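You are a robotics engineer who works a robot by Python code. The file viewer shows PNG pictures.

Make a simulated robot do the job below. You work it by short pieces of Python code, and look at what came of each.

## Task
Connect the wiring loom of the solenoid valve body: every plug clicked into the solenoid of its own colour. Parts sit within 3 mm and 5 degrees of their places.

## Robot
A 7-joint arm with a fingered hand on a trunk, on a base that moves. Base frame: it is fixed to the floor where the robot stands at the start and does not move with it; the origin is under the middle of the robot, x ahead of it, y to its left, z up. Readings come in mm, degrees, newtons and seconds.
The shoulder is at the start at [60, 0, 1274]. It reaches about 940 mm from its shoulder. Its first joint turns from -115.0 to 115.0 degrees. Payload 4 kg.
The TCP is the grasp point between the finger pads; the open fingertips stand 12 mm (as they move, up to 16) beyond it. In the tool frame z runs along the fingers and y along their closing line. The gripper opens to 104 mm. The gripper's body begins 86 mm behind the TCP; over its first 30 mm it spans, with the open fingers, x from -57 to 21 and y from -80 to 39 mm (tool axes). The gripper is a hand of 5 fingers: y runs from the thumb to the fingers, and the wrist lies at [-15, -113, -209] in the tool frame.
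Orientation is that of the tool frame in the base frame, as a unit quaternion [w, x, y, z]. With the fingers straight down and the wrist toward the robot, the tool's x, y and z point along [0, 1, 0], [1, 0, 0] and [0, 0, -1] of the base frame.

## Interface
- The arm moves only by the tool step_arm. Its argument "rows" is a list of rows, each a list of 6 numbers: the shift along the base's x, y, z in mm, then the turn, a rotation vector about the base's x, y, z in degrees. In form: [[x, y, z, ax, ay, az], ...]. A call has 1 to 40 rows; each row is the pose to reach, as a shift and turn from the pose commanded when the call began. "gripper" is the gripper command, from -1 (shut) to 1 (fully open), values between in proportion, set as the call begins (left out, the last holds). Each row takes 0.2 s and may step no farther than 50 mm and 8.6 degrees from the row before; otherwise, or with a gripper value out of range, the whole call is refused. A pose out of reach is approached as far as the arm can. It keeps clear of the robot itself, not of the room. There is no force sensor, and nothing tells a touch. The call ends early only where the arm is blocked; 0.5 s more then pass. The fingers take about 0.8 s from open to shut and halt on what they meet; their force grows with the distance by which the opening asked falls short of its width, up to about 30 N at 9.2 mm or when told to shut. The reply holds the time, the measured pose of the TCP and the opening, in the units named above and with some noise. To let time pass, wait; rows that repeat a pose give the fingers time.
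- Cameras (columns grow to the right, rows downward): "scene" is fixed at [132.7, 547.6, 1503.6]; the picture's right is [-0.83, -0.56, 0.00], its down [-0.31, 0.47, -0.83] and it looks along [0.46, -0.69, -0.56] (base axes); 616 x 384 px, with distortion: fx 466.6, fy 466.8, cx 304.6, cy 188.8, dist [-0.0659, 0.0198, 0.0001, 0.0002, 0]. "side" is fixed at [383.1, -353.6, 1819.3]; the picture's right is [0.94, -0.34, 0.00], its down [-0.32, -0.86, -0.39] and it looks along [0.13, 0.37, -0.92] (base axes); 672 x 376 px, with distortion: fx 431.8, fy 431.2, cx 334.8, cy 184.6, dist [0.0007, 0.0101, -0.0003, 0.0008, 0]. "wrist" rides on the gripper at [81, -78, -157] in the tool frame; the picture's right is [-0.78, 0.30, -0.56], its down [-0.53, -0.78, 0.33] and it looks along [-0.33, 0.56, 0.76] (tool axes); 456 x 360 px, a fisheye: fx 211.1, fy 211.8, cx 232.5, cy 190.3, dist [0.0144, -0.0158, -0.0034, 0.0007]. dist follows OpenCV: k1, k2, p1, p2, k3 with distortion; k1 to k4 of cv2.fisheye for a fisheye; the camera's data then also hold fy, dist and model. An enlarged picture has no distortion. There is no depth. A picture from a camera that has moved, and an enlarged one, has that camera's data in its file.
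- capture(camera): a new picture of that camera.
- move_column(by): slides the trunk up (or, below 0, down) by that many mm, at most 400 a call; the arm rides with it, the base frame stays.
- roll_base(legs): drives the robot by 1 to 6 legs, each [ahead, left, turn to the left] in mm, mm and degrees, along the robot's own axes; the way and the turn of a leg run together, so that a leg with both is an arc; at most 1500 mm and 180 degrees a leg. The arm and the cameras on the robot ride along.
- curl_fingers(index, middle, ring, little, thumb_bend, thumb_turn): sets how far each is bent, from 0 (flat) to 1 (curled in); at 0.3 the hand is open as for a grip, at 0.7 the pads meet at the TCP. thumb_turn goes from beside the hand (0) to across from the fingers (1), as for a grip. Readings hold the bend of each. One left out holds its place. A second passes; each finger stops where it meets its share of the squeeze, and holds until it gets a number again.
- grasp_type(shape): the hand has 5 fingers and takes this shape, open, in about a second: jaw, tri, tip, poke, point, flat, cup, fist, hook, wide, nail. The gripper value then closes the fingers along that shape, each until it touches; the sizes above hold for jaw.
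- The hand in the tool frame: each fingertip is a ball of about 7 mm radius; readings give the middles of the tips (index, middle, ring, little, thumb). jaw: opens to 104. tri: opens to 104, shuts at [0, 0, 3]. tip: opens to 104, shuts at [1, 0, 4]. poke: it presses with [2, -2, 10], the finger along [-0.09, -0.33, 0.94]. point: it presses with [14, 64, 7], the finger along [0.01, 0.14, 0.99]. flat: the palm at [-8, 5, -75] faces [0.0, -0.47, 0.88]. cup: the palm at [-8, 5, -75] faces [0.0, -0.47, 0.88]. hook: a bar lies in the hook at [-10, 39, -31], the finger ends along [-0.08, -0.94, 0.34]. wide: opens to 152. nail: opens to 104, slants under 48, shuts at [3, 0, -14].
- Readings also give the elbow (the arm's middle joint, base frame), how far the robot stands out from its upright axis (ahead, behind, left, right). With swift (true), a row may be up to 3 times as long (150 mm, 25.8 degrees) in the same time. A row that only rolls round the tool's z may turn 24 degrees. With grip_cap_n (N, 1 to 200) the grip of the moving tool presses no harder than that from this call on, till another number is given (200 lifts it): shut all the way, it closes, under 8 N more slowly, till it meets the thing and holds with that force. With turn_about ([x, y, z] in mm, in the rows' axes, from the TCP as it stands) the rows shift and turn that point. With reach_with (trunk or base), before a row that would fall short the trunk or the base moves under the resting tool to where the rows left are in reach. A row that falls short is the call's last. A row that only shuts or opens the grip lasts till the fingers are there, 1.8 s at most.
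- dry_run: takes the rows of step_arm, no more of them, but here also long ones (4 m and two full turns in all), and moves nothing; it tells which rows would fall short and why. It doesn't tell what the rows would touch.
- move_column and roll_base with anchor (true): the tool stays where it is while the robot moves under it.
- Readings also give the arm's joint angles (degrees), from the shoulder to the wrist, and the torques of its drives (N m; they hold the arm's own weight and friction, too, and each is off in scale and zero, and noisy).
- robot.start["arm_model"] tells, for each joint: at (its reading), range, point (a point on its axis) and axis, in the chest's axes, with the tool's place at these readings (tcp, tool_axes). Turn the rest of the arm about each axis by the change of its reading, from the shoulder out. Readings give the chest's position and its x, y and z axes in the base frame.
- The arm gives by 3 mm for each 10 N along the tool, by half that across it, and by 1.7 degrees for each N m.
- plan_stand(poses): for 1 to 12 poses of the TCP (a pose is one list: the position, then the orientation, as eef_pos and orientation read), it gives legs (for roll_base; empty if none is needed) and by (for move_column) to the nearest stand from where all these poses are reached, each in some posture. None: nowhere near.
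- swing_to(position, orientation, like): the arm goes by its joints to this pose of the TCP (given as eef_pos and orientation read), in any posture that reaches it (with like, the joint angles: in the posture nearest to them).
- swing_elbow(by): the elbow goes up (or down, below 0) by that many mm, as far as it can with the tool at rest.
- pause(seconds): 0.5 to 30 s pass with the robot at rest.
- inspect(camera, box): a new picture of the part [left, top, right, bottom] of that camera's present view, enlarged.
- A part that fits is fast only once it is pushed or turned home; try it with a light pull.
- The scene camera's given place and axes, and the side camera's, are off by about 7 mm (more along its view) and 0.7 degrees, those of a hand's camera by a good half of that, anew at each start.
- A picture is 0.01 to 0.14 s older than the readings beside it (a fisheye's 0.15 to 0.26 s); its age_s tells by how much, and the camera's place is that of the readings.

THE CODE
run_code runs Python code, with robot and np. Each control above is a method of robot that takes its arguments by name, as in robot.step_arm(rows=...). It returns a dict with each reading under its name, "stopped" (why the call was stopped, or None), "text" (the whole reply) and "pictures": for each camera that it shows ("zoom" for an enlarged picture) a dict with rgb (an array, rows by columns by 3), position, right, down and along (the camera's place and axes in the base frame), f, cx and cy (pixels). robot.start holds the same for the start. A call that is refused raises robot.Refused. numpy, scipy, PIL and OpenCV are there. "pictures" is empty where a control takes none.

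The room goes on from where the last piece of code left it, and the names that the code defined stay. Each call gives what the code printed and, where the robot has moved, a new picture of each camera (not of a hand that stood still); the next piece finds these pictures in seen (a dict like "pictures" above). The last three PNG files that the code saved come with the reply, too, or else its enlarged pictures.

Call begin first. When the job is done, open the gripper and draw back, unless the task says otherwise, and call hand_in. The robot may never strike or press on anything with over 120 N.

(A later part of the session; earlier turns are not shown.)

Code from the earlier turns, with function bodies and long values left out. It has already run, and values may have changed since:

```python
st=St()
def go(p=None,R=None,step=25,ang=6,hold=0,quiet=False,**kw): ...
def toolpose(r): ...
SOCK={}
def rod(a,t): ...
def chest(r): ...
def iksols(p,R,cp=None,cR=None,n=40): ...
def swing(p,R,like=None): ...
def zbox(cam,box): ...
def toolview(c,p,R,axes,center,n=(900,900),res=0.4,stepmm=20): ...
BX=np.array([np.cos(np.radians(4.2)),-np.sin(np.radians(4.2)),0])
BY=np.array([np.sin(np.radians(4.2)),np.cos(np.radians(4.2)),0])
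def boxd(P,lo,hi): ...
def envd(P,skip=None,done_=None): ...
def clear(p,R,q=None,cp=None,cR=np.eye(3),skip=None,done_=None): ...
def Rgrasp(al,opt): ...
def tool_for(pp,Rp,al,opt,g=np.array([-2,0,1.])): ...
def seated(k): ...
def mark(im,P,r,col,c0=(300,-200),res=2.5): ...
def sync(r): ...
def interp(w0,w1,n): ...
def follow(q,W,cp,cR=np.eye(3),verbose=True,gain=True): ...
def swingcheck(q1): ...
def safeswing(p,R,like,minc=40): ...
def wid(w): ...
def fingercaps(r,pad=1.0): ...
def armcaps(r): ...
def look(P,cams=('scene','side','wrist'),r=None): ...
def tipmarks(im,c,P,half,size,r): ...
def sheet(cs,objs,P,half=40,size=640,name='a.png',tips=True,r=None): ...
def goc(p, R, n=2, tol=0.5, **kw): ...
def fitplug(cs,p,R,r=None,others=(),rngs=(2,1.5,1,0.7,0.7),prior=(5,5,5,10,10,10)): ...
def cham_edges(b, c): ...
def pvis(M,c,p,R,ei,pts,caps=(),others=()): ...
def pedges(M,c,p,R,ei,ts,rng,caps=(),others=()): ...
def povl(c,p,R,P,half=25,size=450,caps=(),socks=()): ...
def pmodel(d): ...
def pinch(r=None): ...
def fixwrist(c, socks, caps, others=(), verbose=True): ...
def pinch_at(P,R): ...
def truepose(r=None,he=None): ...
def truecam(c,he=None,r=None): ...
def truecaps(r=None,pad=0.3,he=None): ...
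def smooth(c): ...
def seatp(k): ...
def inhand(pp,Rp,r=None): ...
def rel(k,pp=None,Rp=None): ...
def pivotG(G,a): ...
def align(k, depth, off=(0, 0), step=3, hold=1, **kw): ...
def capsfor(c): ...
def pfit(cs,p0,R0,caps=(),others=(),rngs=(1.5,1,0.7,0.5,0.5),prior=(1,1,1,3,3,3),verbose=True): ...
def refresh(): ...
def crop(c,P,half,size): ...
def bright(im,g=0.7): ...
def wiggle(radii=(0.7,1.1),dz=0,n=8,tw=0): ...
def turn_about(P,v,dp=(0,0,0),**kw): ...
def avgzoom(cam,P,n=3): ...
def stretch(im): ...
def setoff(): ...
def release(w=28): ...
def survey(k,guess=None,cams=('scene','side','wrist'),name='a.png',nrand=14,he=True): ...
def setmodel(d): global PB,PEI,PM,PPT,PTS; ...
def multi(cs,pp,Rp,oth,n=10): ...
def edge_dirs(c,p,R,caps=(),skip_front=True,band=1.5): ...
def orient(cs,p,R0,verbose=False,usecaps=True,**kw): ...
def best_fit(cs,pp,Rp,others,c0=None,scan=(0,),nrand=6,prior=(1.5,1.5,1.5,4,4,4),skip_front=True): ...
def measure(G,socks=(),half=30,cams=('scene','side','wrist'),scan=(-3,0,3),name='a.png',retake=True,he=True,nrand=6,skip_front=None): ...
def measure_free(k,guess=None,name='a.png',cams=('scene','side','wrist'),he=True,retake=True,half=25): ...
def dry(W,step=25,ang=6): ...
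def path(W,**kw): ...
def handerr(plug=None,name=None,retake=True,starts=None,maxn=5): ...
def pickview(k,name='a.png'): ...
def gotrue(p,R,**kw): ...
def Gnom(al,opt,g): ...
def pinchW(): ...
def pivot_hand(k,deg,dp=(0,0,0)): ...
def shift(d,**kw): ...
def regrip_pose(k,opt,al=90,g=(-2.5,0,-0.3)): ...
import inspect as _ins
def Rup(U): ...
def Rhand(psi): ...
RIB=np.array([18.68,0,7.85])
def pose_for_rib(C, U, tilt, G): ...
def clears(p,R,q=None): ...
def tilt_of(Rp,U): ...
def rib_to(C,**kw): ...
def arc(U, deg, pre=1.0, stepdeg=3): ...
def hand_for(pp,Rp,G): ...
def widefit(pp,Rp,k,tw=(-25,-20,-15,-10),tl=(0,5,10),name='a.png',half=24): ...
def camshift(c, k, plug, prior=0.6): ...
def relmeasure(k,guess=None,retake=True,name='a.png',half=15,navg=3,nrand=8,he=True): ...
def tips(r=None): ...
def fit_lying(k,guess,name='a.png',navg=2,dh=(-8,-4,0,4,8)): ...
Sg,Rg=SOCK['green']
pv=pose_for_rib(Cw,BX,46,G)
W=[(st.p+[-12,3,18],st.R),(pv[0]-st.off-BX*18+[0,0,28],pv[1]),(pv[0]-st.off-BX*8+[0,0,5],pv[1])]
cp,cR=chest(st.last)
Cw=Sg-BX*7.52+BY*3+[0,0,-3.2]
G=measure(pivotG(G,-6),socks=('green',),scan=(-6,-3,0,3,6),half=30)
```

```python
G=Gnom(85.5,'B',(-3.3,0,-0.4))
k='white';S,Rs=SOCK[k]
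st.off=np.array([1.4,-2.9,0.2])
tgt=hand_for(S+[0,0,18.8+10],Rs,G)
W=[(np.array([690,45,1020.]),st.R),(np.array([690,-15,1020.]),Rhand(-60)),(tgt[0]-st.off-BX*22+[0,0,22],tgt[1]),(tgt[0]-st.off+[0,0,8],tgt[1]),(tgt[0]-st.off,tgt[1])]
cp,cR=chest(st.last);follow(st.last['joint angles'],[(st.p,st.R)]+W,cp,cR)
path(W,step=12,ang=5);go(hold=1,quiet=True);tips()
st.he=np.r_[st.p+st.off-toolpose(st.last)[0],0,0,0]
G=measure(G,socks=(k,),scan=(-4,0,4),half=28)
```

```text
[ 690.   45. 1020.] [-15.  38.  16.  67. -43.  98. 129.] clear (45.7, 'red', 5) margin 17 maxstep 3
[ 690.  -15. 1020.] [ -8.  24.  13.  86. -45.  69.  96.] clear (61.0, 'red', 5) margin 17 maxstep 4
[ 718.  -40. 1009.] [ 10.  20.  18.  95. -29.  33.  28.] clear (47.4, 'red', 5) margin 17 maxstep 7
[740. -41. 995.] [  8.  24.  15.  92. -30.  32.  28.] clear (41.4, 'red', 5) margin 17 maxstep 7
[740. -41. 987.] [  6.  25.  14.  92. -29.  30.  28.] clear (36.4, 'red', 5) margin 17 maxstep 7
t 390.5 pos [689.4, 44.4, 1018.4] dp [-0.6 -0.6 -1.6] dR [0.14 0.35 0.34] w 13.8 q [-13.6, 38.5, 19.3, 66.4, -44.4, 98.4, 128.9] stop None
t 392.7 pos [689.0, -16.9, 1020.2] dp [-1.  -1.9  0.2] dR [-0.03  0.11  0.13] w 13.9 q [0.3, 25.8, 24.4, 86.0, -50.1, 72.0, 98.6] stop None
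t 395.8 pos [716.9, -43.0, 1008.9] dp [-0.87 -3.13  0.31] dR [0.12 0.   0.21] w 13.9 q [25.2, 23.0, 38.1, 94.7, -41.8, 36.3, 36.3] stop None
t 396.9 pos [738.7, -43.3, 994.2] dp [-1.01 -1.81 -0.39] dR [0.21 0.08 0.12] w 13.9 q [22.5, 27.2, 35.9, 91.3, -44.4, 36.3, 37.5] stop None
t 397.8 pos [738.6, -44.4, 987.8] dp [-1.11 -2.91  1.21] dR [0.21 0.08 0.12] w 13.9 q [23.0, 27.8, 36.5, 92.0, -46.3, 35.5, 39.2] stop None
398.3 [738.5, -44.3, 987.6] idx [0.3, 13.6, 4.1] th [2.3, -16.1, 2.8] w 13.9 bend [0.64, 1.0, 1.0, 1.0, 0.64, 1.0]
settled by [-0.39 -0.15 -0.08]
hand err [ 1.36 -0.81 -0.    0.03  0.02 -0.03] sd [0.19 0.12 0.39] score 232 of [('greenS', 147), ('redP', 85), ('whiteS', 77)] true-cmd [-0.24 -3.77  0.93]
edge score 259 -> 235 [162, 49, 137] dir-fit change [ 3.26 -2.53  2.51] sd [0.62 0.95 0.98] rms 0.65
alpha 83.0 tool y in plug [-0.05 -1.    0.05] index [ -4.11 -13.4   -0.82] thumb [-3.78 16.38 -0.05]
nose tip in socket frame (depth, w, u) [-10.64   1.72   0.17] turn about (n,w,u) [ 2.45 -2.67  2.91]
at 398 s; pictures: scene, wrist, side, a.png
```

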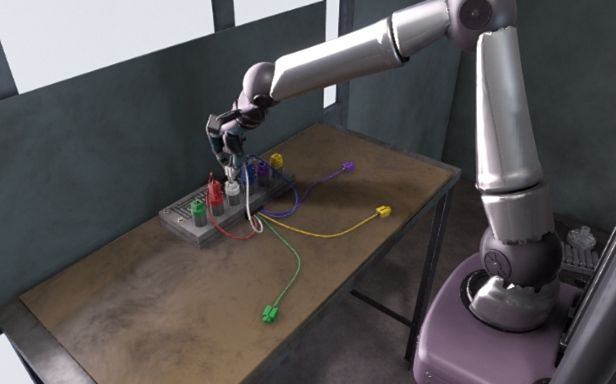

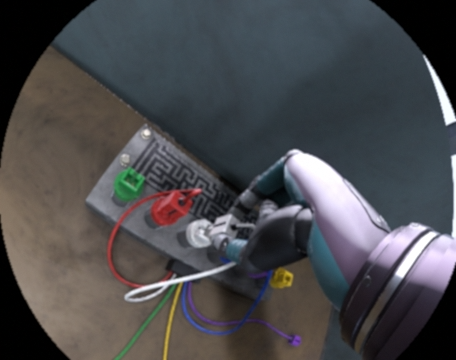

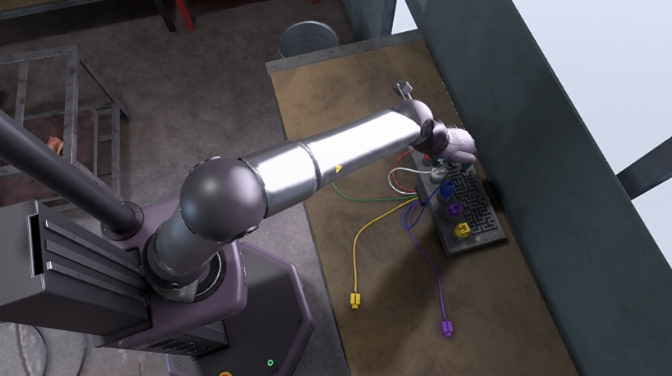

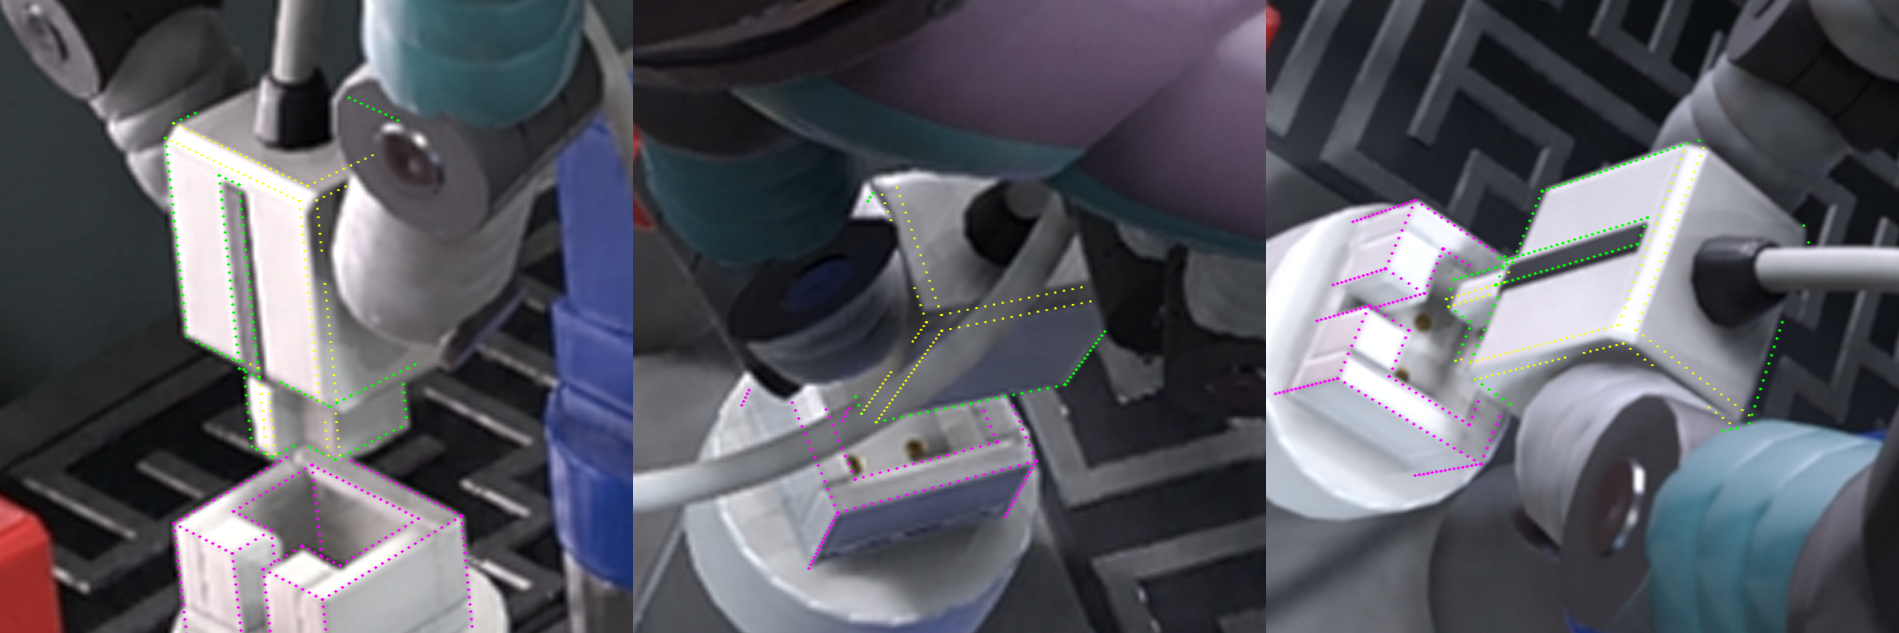

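```python
src=_ins.getsource(relmeasure).replace("nrand=8,he=True):","nrand=8,he=True,wg=0.0):").replace("wgt=0.5 if","wgt=wg if")
exec(src)
RELSRC=src
G=relmeasure(k,retake=False,name='b.png',half=24);setoff()
align(k,-2.5,hold=2)
G=relmeasure(k,half=20);tips()
```

```text
scene shift [-0.06  0.01] n 150
side shift [ 0.03 -0.09] n 75
wrist shift [-0.15  0.01] n 78
edge fit 261 [184, 39, 139]
nose tip in socket frame (depth, w, u) [-10.19   1.54  -0.09] turn about (n,w,u) [-1.83 -1.99  2.39]
dir fit [ 2.06 -1.98  2.24] sd [0.57 0.86 0.88]
mixed 262
nose tip in socket frame (depth, w, u) [-10.25   1.57  -0.06] turn about (n,w,u) [-1.81 -2.    2.38]
alpha 83.6 tool y in plug [-0.04 -1.   -0.03] index [ -4.35 -13.31  -1.88] thumb [-4.28 16.33  1.09]
offset true - commanded [-0.24 -3.77  0.93]
move [ 0.47  0.95 -7.69] [-2.16 -2.24 -1.81]
t 399.6 pos [739.2, -42.2, 978.8] dp [-0.98 -1.67 -0.1 ] dR [ 0.03  0.37 -0.02] w 13.8 q [18.2, 27.1, 31.8, 94.0, -52.6, 33.9, 47.4] stop None
settled by [ 0.21 -1.12 -0.14]
hand err [ 0.93 -0.59  0.77  0.    0.01 -0.  ] sd [0.17 0.11 0.34] score 234 of [('greenS', 146), ('redP', 74), ('whiteS', 76)] true-cmd [ 0.17 -3.38  0.54]
scene shift [ 0.01 -0.05] n 99
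side shift [-0.03  0.02] n 65
wrist shift [-0.01  0.02] n 76
edge fit 264 [174, 39, 147]
nose tip in socket frame (depth, w, u) [-2.76 -0.16 -0.12] turn about (n,w,u) [-1.43  0.56 -0.08]
dir fit [ 3.86 -2.01  3.  ] sd [0.54 0.76 0.83]
mixed 263
nose tip in socket frame (depth, w, u) [-2.79 -0.04 -0.05] turn about (n,w,u) [-1.44  0.59 -0.06]
alpha 84.1 tool y in plug [-0.03 -1.   -0.06] index [ -3.16 -12.99  -2.82] thumb [-4.01 15.52  0.46]
399.6 [739.4120091290854, -43.31564623759326, 978.6626777819654] idx [-0.5, 13.0, 4.6] th [1.0, -15.6, 2.6] w 13.8 bend [0.64, 1.0, 1.0, 1.0, 0.64, 1.0]
at 400 s; pictures: scene, wrist, side, b.png, a.png
```

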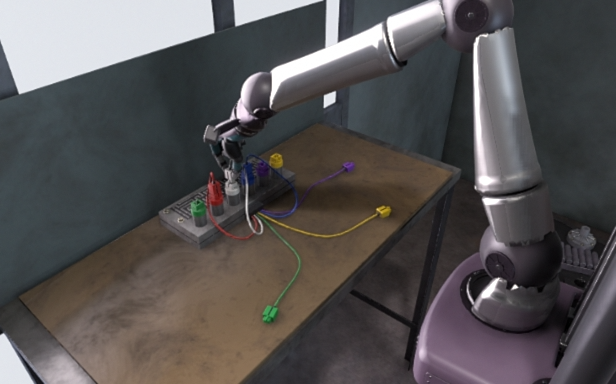

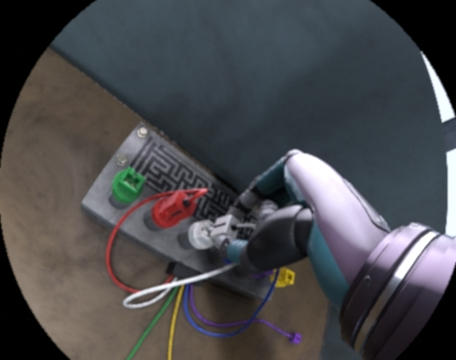

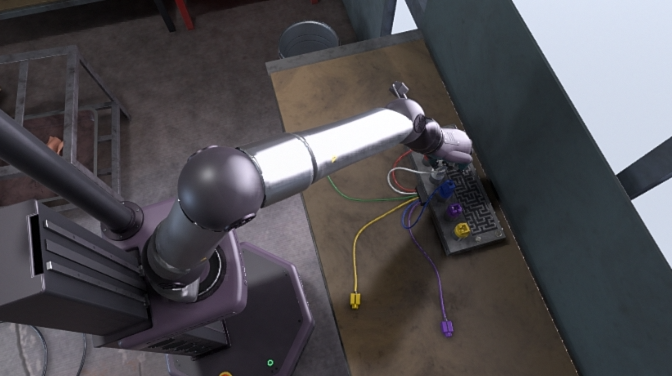

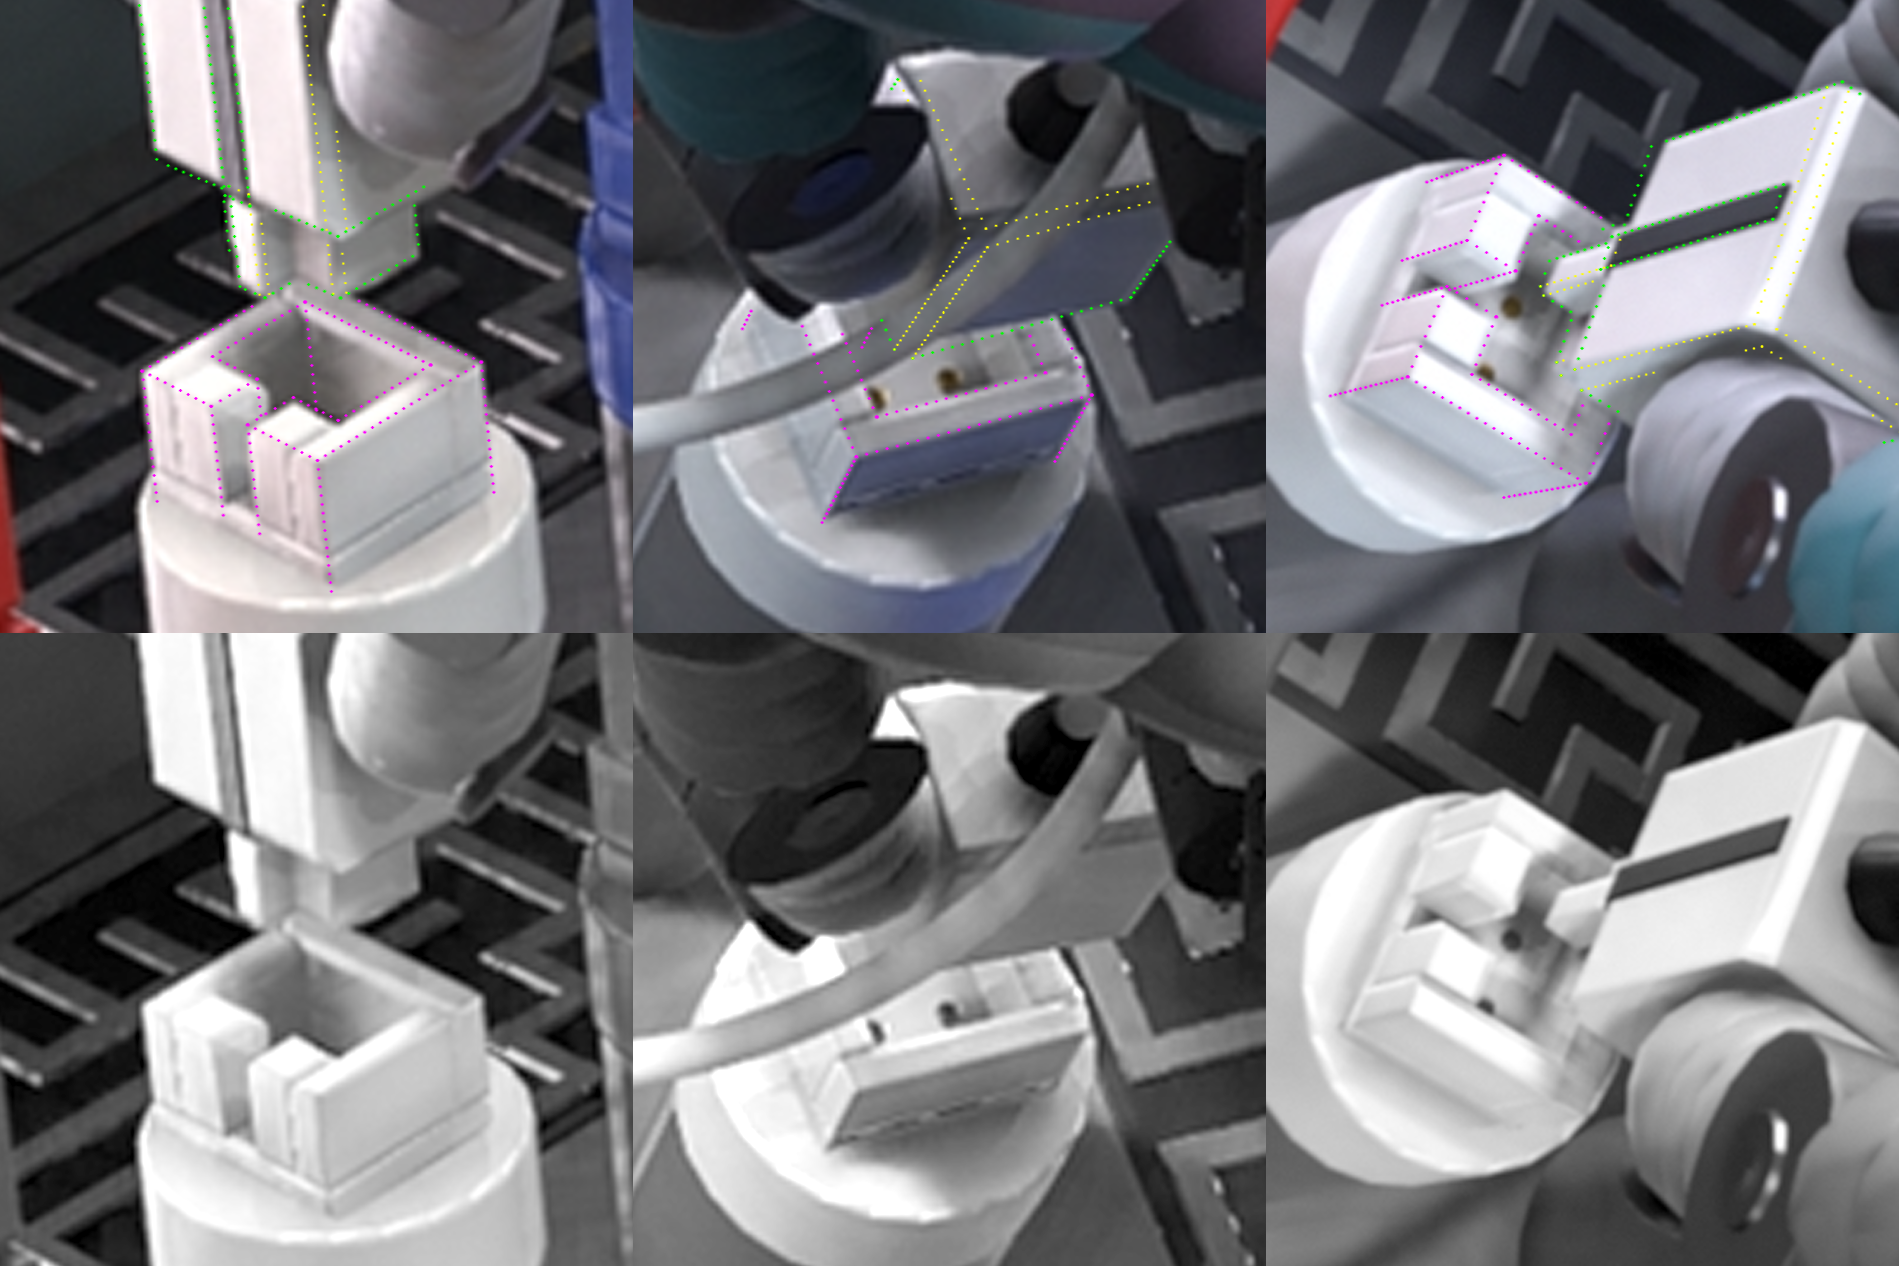

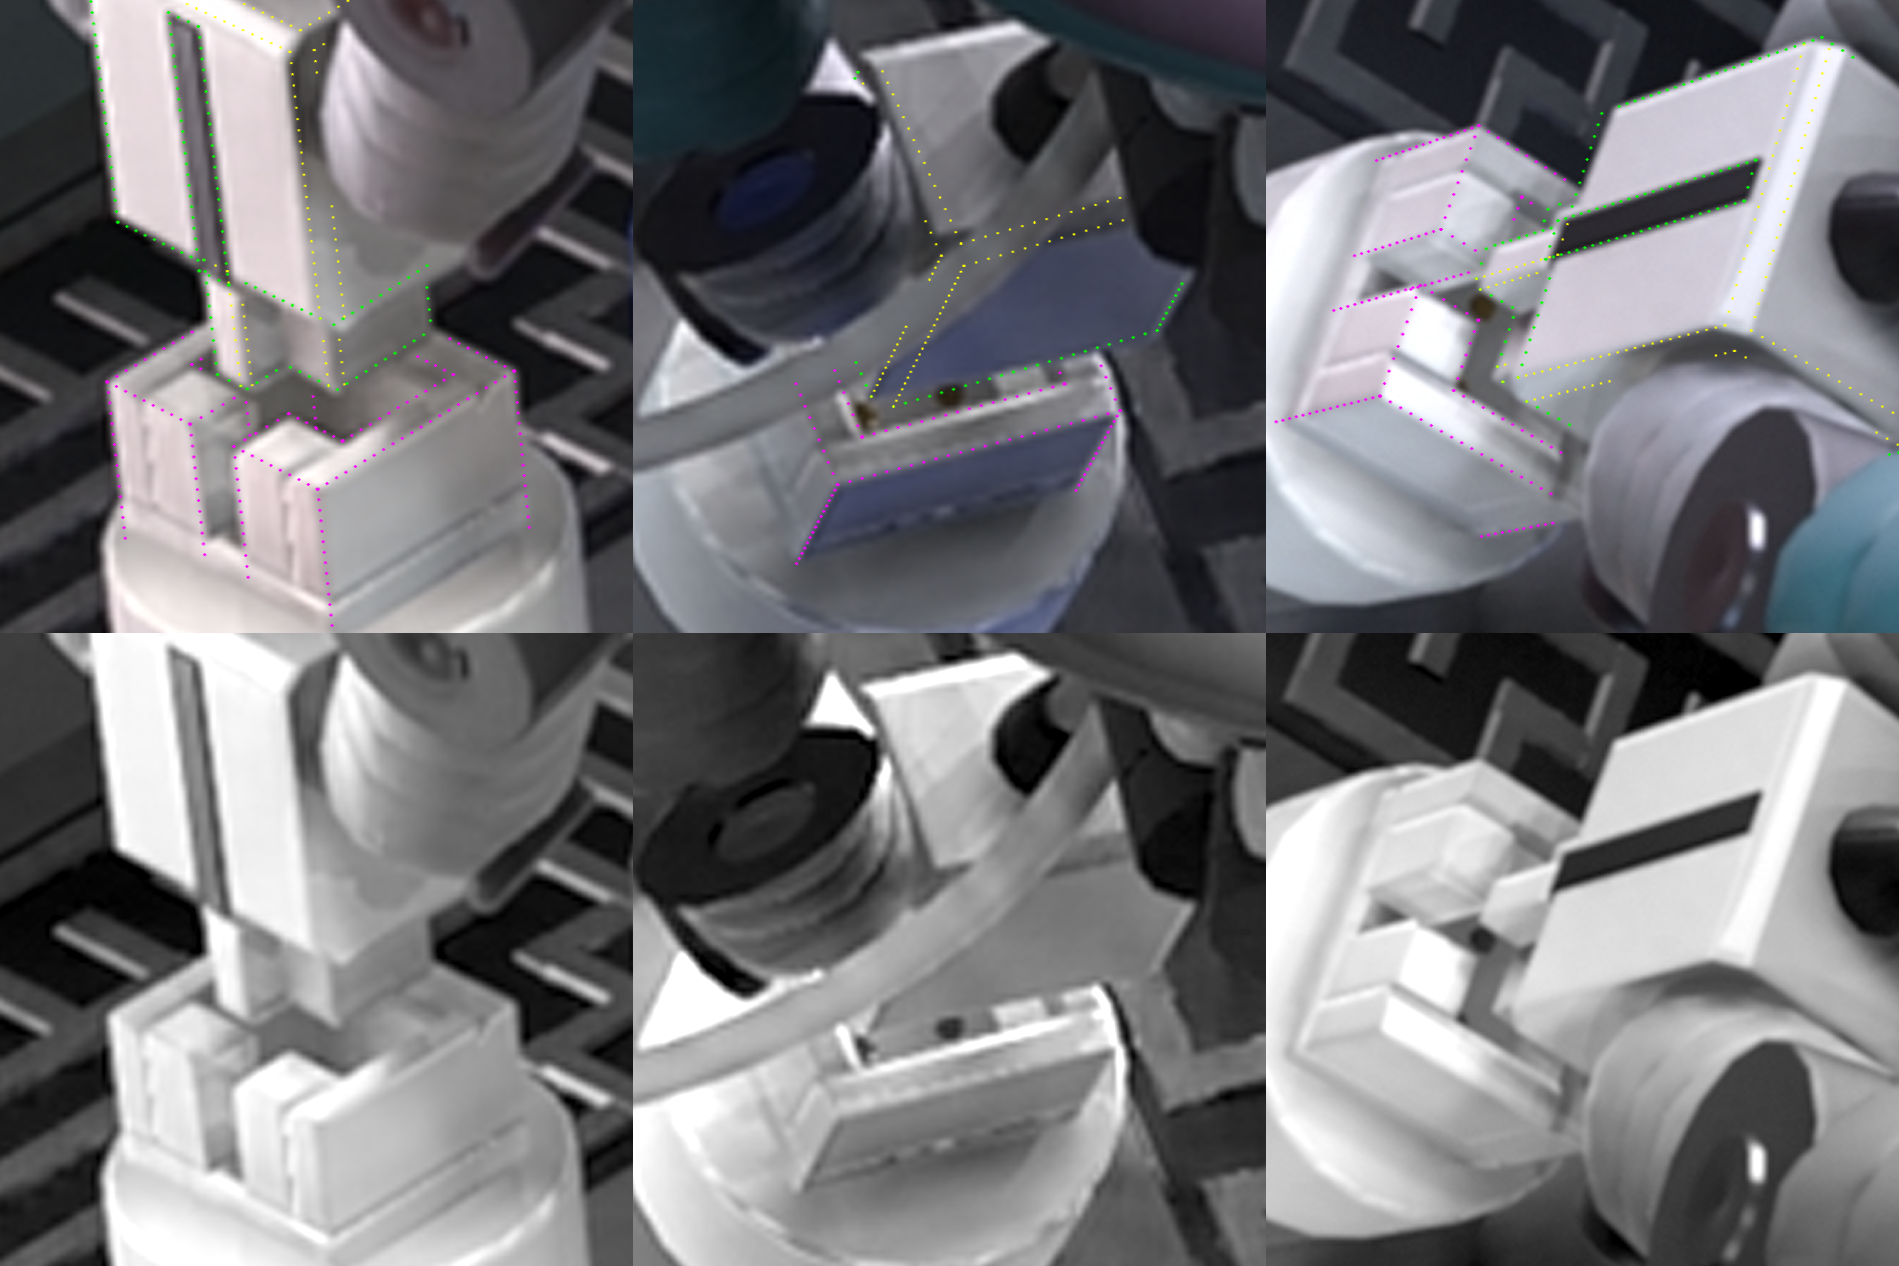

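```python
def press(dz,step=1.0,lim=4.0,dp=(0,0,0),verbose=True):
    # go down in steps, stop if the fingers scissor
    F=np.array(st.last['fingertips']);x0=F[0,0]-F[4,0];n=int(np.ceil(abs(dz)/step))
    for i in range(n):
        r=go(st.p+(np.array([0,0,-dz])+dp)/n,hold=1,quiet=True);F=np.array(r['fingertips']);d=F[0,0]-F[4,0]-x0
        if verbose: print('%.1f z lag %.1f scissor %.1f'%(st.p[2],r['eef_pos'][2]-st.p[2],d),F[0],F[4],r['grip_width'])
        if abs(d)>lim or r['stopped']: print('STOP');return False
    return True
setoff();z_touch=st.p[2]-2.8
press(5.4,0.9)
st.off=st.off+[0,0,0.8]
G=relmeasure(k,guess=(S+Rs@[1.5-18.8,0,0],Rs),half=20,wg=0.4)
```

```text
offset true - commanded [ 0.17 -3.38  0.54]
978.0 z lag 0.8 scissor 0.0 [-0.5 13.   4.6] [  1.  -15.6   2.6] 13.8
977.1 z lag 1.0 scissor 0.0 [-0.5 13.   4.6] [  1.  -15.6   2.6] 13.8
976.2 z lag 1.5 scissor 0.0 [-0.5 13.   4.6] [  1.  -15.6   2.6] 13.9
975.3 z lag 1.1 scissor 0.0 [-0.5 13.   4.6] [  1.  -15.6   2.6] 14.1
974.4 z lag 0.3 scissor 1.3 [ 0.8 13.1  4. ] [  1.  -15.6   2.6] 12.6
973.5 z lag 1.6 scissor 1.3 [ 0.8 13.1  4. ] [  1.  -15.6   2.6] 13.6
settled by [0.29 0.45 0.25]
hand err [ 0.71 -0.78  0.44 -0.01  0.01 -0.  ] sd [0.26 0.12 0.48] score 180 of [('greenS', 151), ('redP', 77)] true-cmd [ 0.42 -3.4   2.29]
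scene shift [ 0.01 -0.1 ] n 102
side shift [0.04 0.  ] n 41
wrist shift [-0.25 -0.04] n 59
edge fit 248 [167, 40, 138]
nose tip in socket frame (depth, w, u) [ 0.49 -0.79 -0.35] turn about (n,w,u) [-2.29  2.03 -1.53]
dir fit [-0.32  3.29 -2.25] sd [0.43 0.85 0.8 ]
mixed 245
nose tip in socket frame (depth, w, u) [ 0.59 -0.67 -0.48] turn about (n,w,u) [-1.55  2.59 -1.78]
alpha 86.0 tool y in plug [-0.   -1.   -0.06] index [ -2.92 -13.43  -1.81] thumb [-4.25 15.21  0.1 ]
at 403 s; pictures: scene, wrist, side, a.png
```

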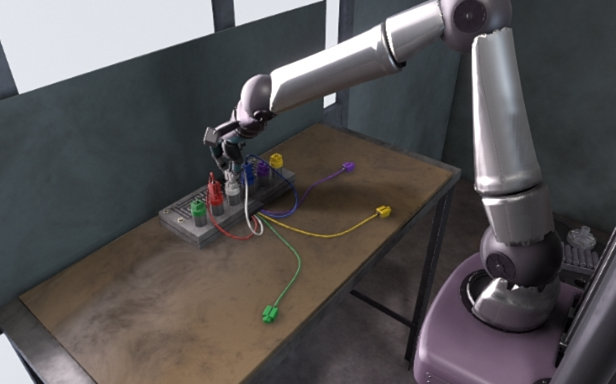

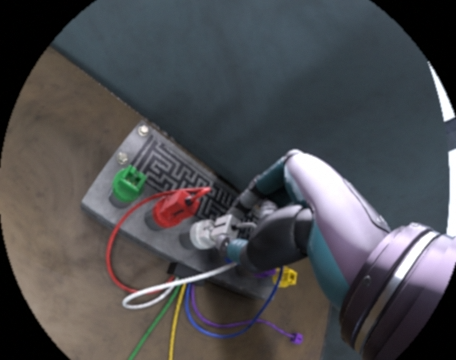

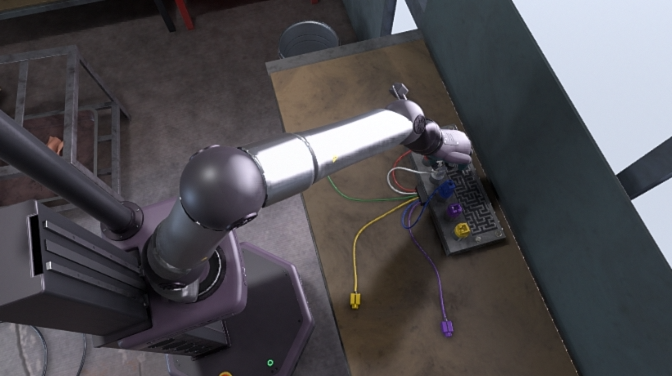

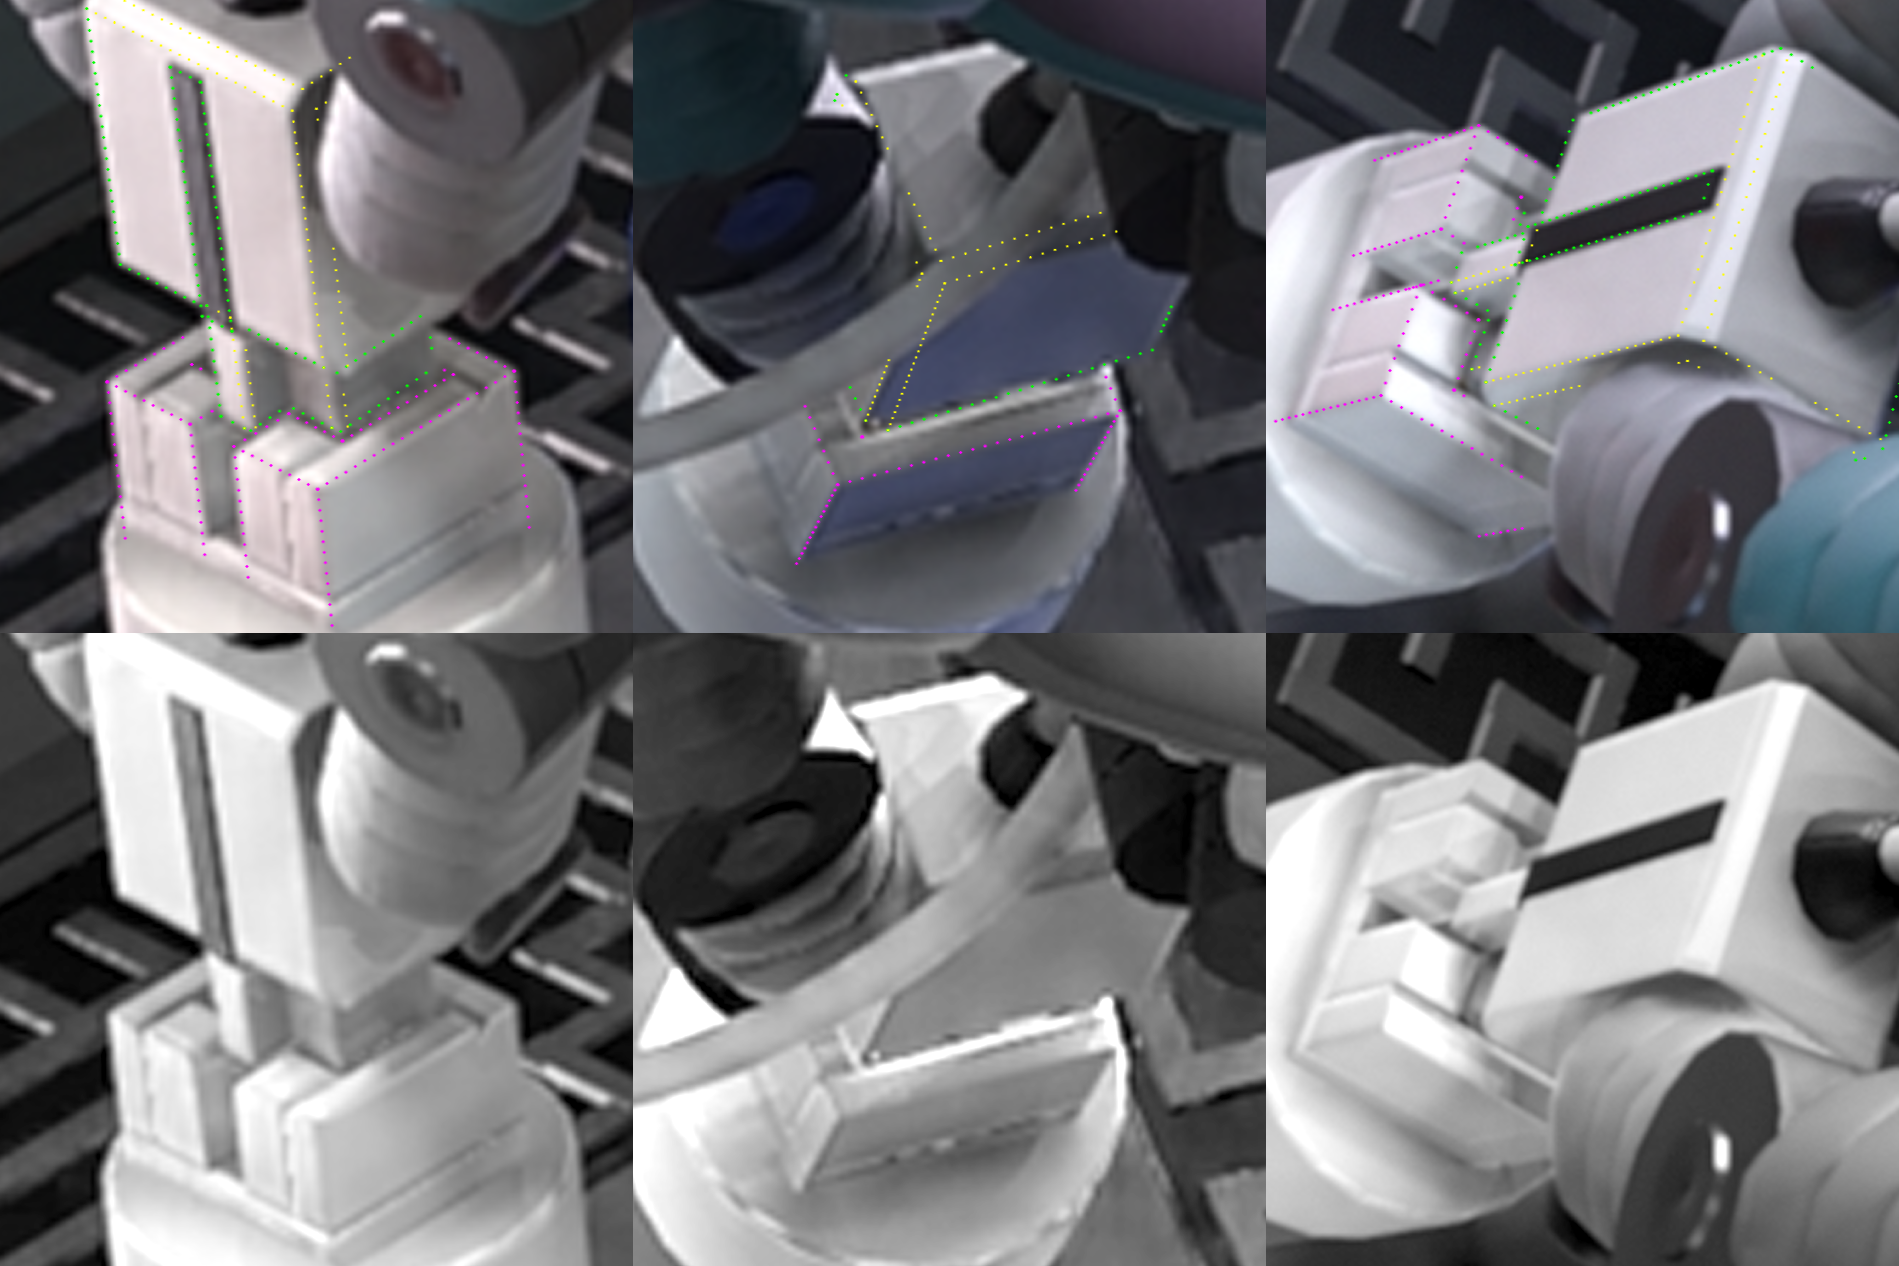

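```python
go(st.p+[0,0,3.8],step=1.3,hold=1,quiet=True);tips()
go(st.p+Rs@[0,0.7,0.6],hold=2,quiet=True)
st.off=np.array([0.3,-3.4,0.6])
G=relmeasure(k,guess=(S+Rs@[-1.0-18.8,0,0],Rs),half=20,wg=0.4,name='b.png')
press(4.2,0.85)
st.off=st.off+[0,0,0.8]
G=relmeasure(k,guess=(S+Rs@[1.5-18.8,0,0],Rs),half=20,wg=0.4)
```

```text
404.1 [739.4, -42.8, 977.8] idx [0.5, 13.5, 3.9] th [2.1, -16.5, 3.1] w 13.0 bend [0.64, 1.0, 1.0, 1.0, 0.64, 1.0]
settled by [0.9  1.15 1.23]
hand err [ 0.44 -0.44 -0.71 -0.02  0.02  0.01] sd [0.26 0.13 0.49] score 175 of [('greenS', 149), ('redP', 81)] true-cmd [ 0.91 -3.4   0.92]
scene shift [ 0.01 -0.02] n 98
side shift [0.02 0.02] n 57
wrist shift [-0.19 -0.  ] n 66
edge fit 264 [160, 55, 145]
nose tip in socket frame (depth, w, u) [-1.13 -1.06 -1.06] turn about (n,w,u) [-1.73  5.37 -3.  ]
dir fit [-1.04  8.04 -6.51] sd [1.39 2.57 2.85]
mixed 267
nose tip in socket frame (depth, w, u) [-1.12 -1.   -1.02] turn about (n,w,u) [-1.69  5.38 -3.03]
alpha 88.9 tool y in plug [ 0.02 -1.   -0.06] index [ -3.48 -13.81  -2.12] thumb [-4.88 16.02  1.26]
976.5 z lag -0.3 scissor 0.0 [ 0.5 14.1  3.9] [  2.1 -16.5   3.1] 13.6
975.6 z lag -0.5 scissor 0.9 [ 0.2 12.2  4.1] [  0.9 -14.9   3.1] 13.4
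974.8 z lag -0.1 scissor 1.7 [ 1.  12.9  3.8] [  0.9 -14.9   3.1] 14.1
973.9 z lag 1.9 scissor 1.7 [ 1.  12.9  3.8] [  0.9 -14.9   3.1] 14.2
973.1 z lag 2.3 scissor 1.1 [ 1.  12.9  3.8] [  1.5 -16.2   2.9] 14.4
settled by [-1.53  0.43 -0.94]
hand err [ 1.12 -0.95  0.7  -0.    0.   -0.02] sd [0.26 0.12 0.48] score 177 of [('greenS', 150), ('redP', 76)] true-cmd [ 0.66 -3.03  2.06]
scene shift [ 0.03 -0.08] n 102
side shift [ 0.03 -0.01] n 41
wrist shift [-0.1 -0. ] n 57
edge fit 248 [164, 39, 139]
nose tip in socket frame (depth, w, u) [ 0.61 -0.79 -0.73] turn about (n,w,u) [-2.6   4.97 -2.51]
dir fit [ 1.29  2.17 -0.29] sd [0.74 0.96 1.08]
mixed 229
nose tip in socket frame (depth, w, u) [ 0.82 -0.49 -0.59] turn about (n,w,u) [-1.11  3.81 -1.66]
alpha 87.3 tool y in plug [-0.   -1.   -0.05] index [ -2.79 -12.91  -0.85] thumb [-3.53 16.13  1.14]
at 409 s; pictures: scene, wrist, side, b.png, a.png
```

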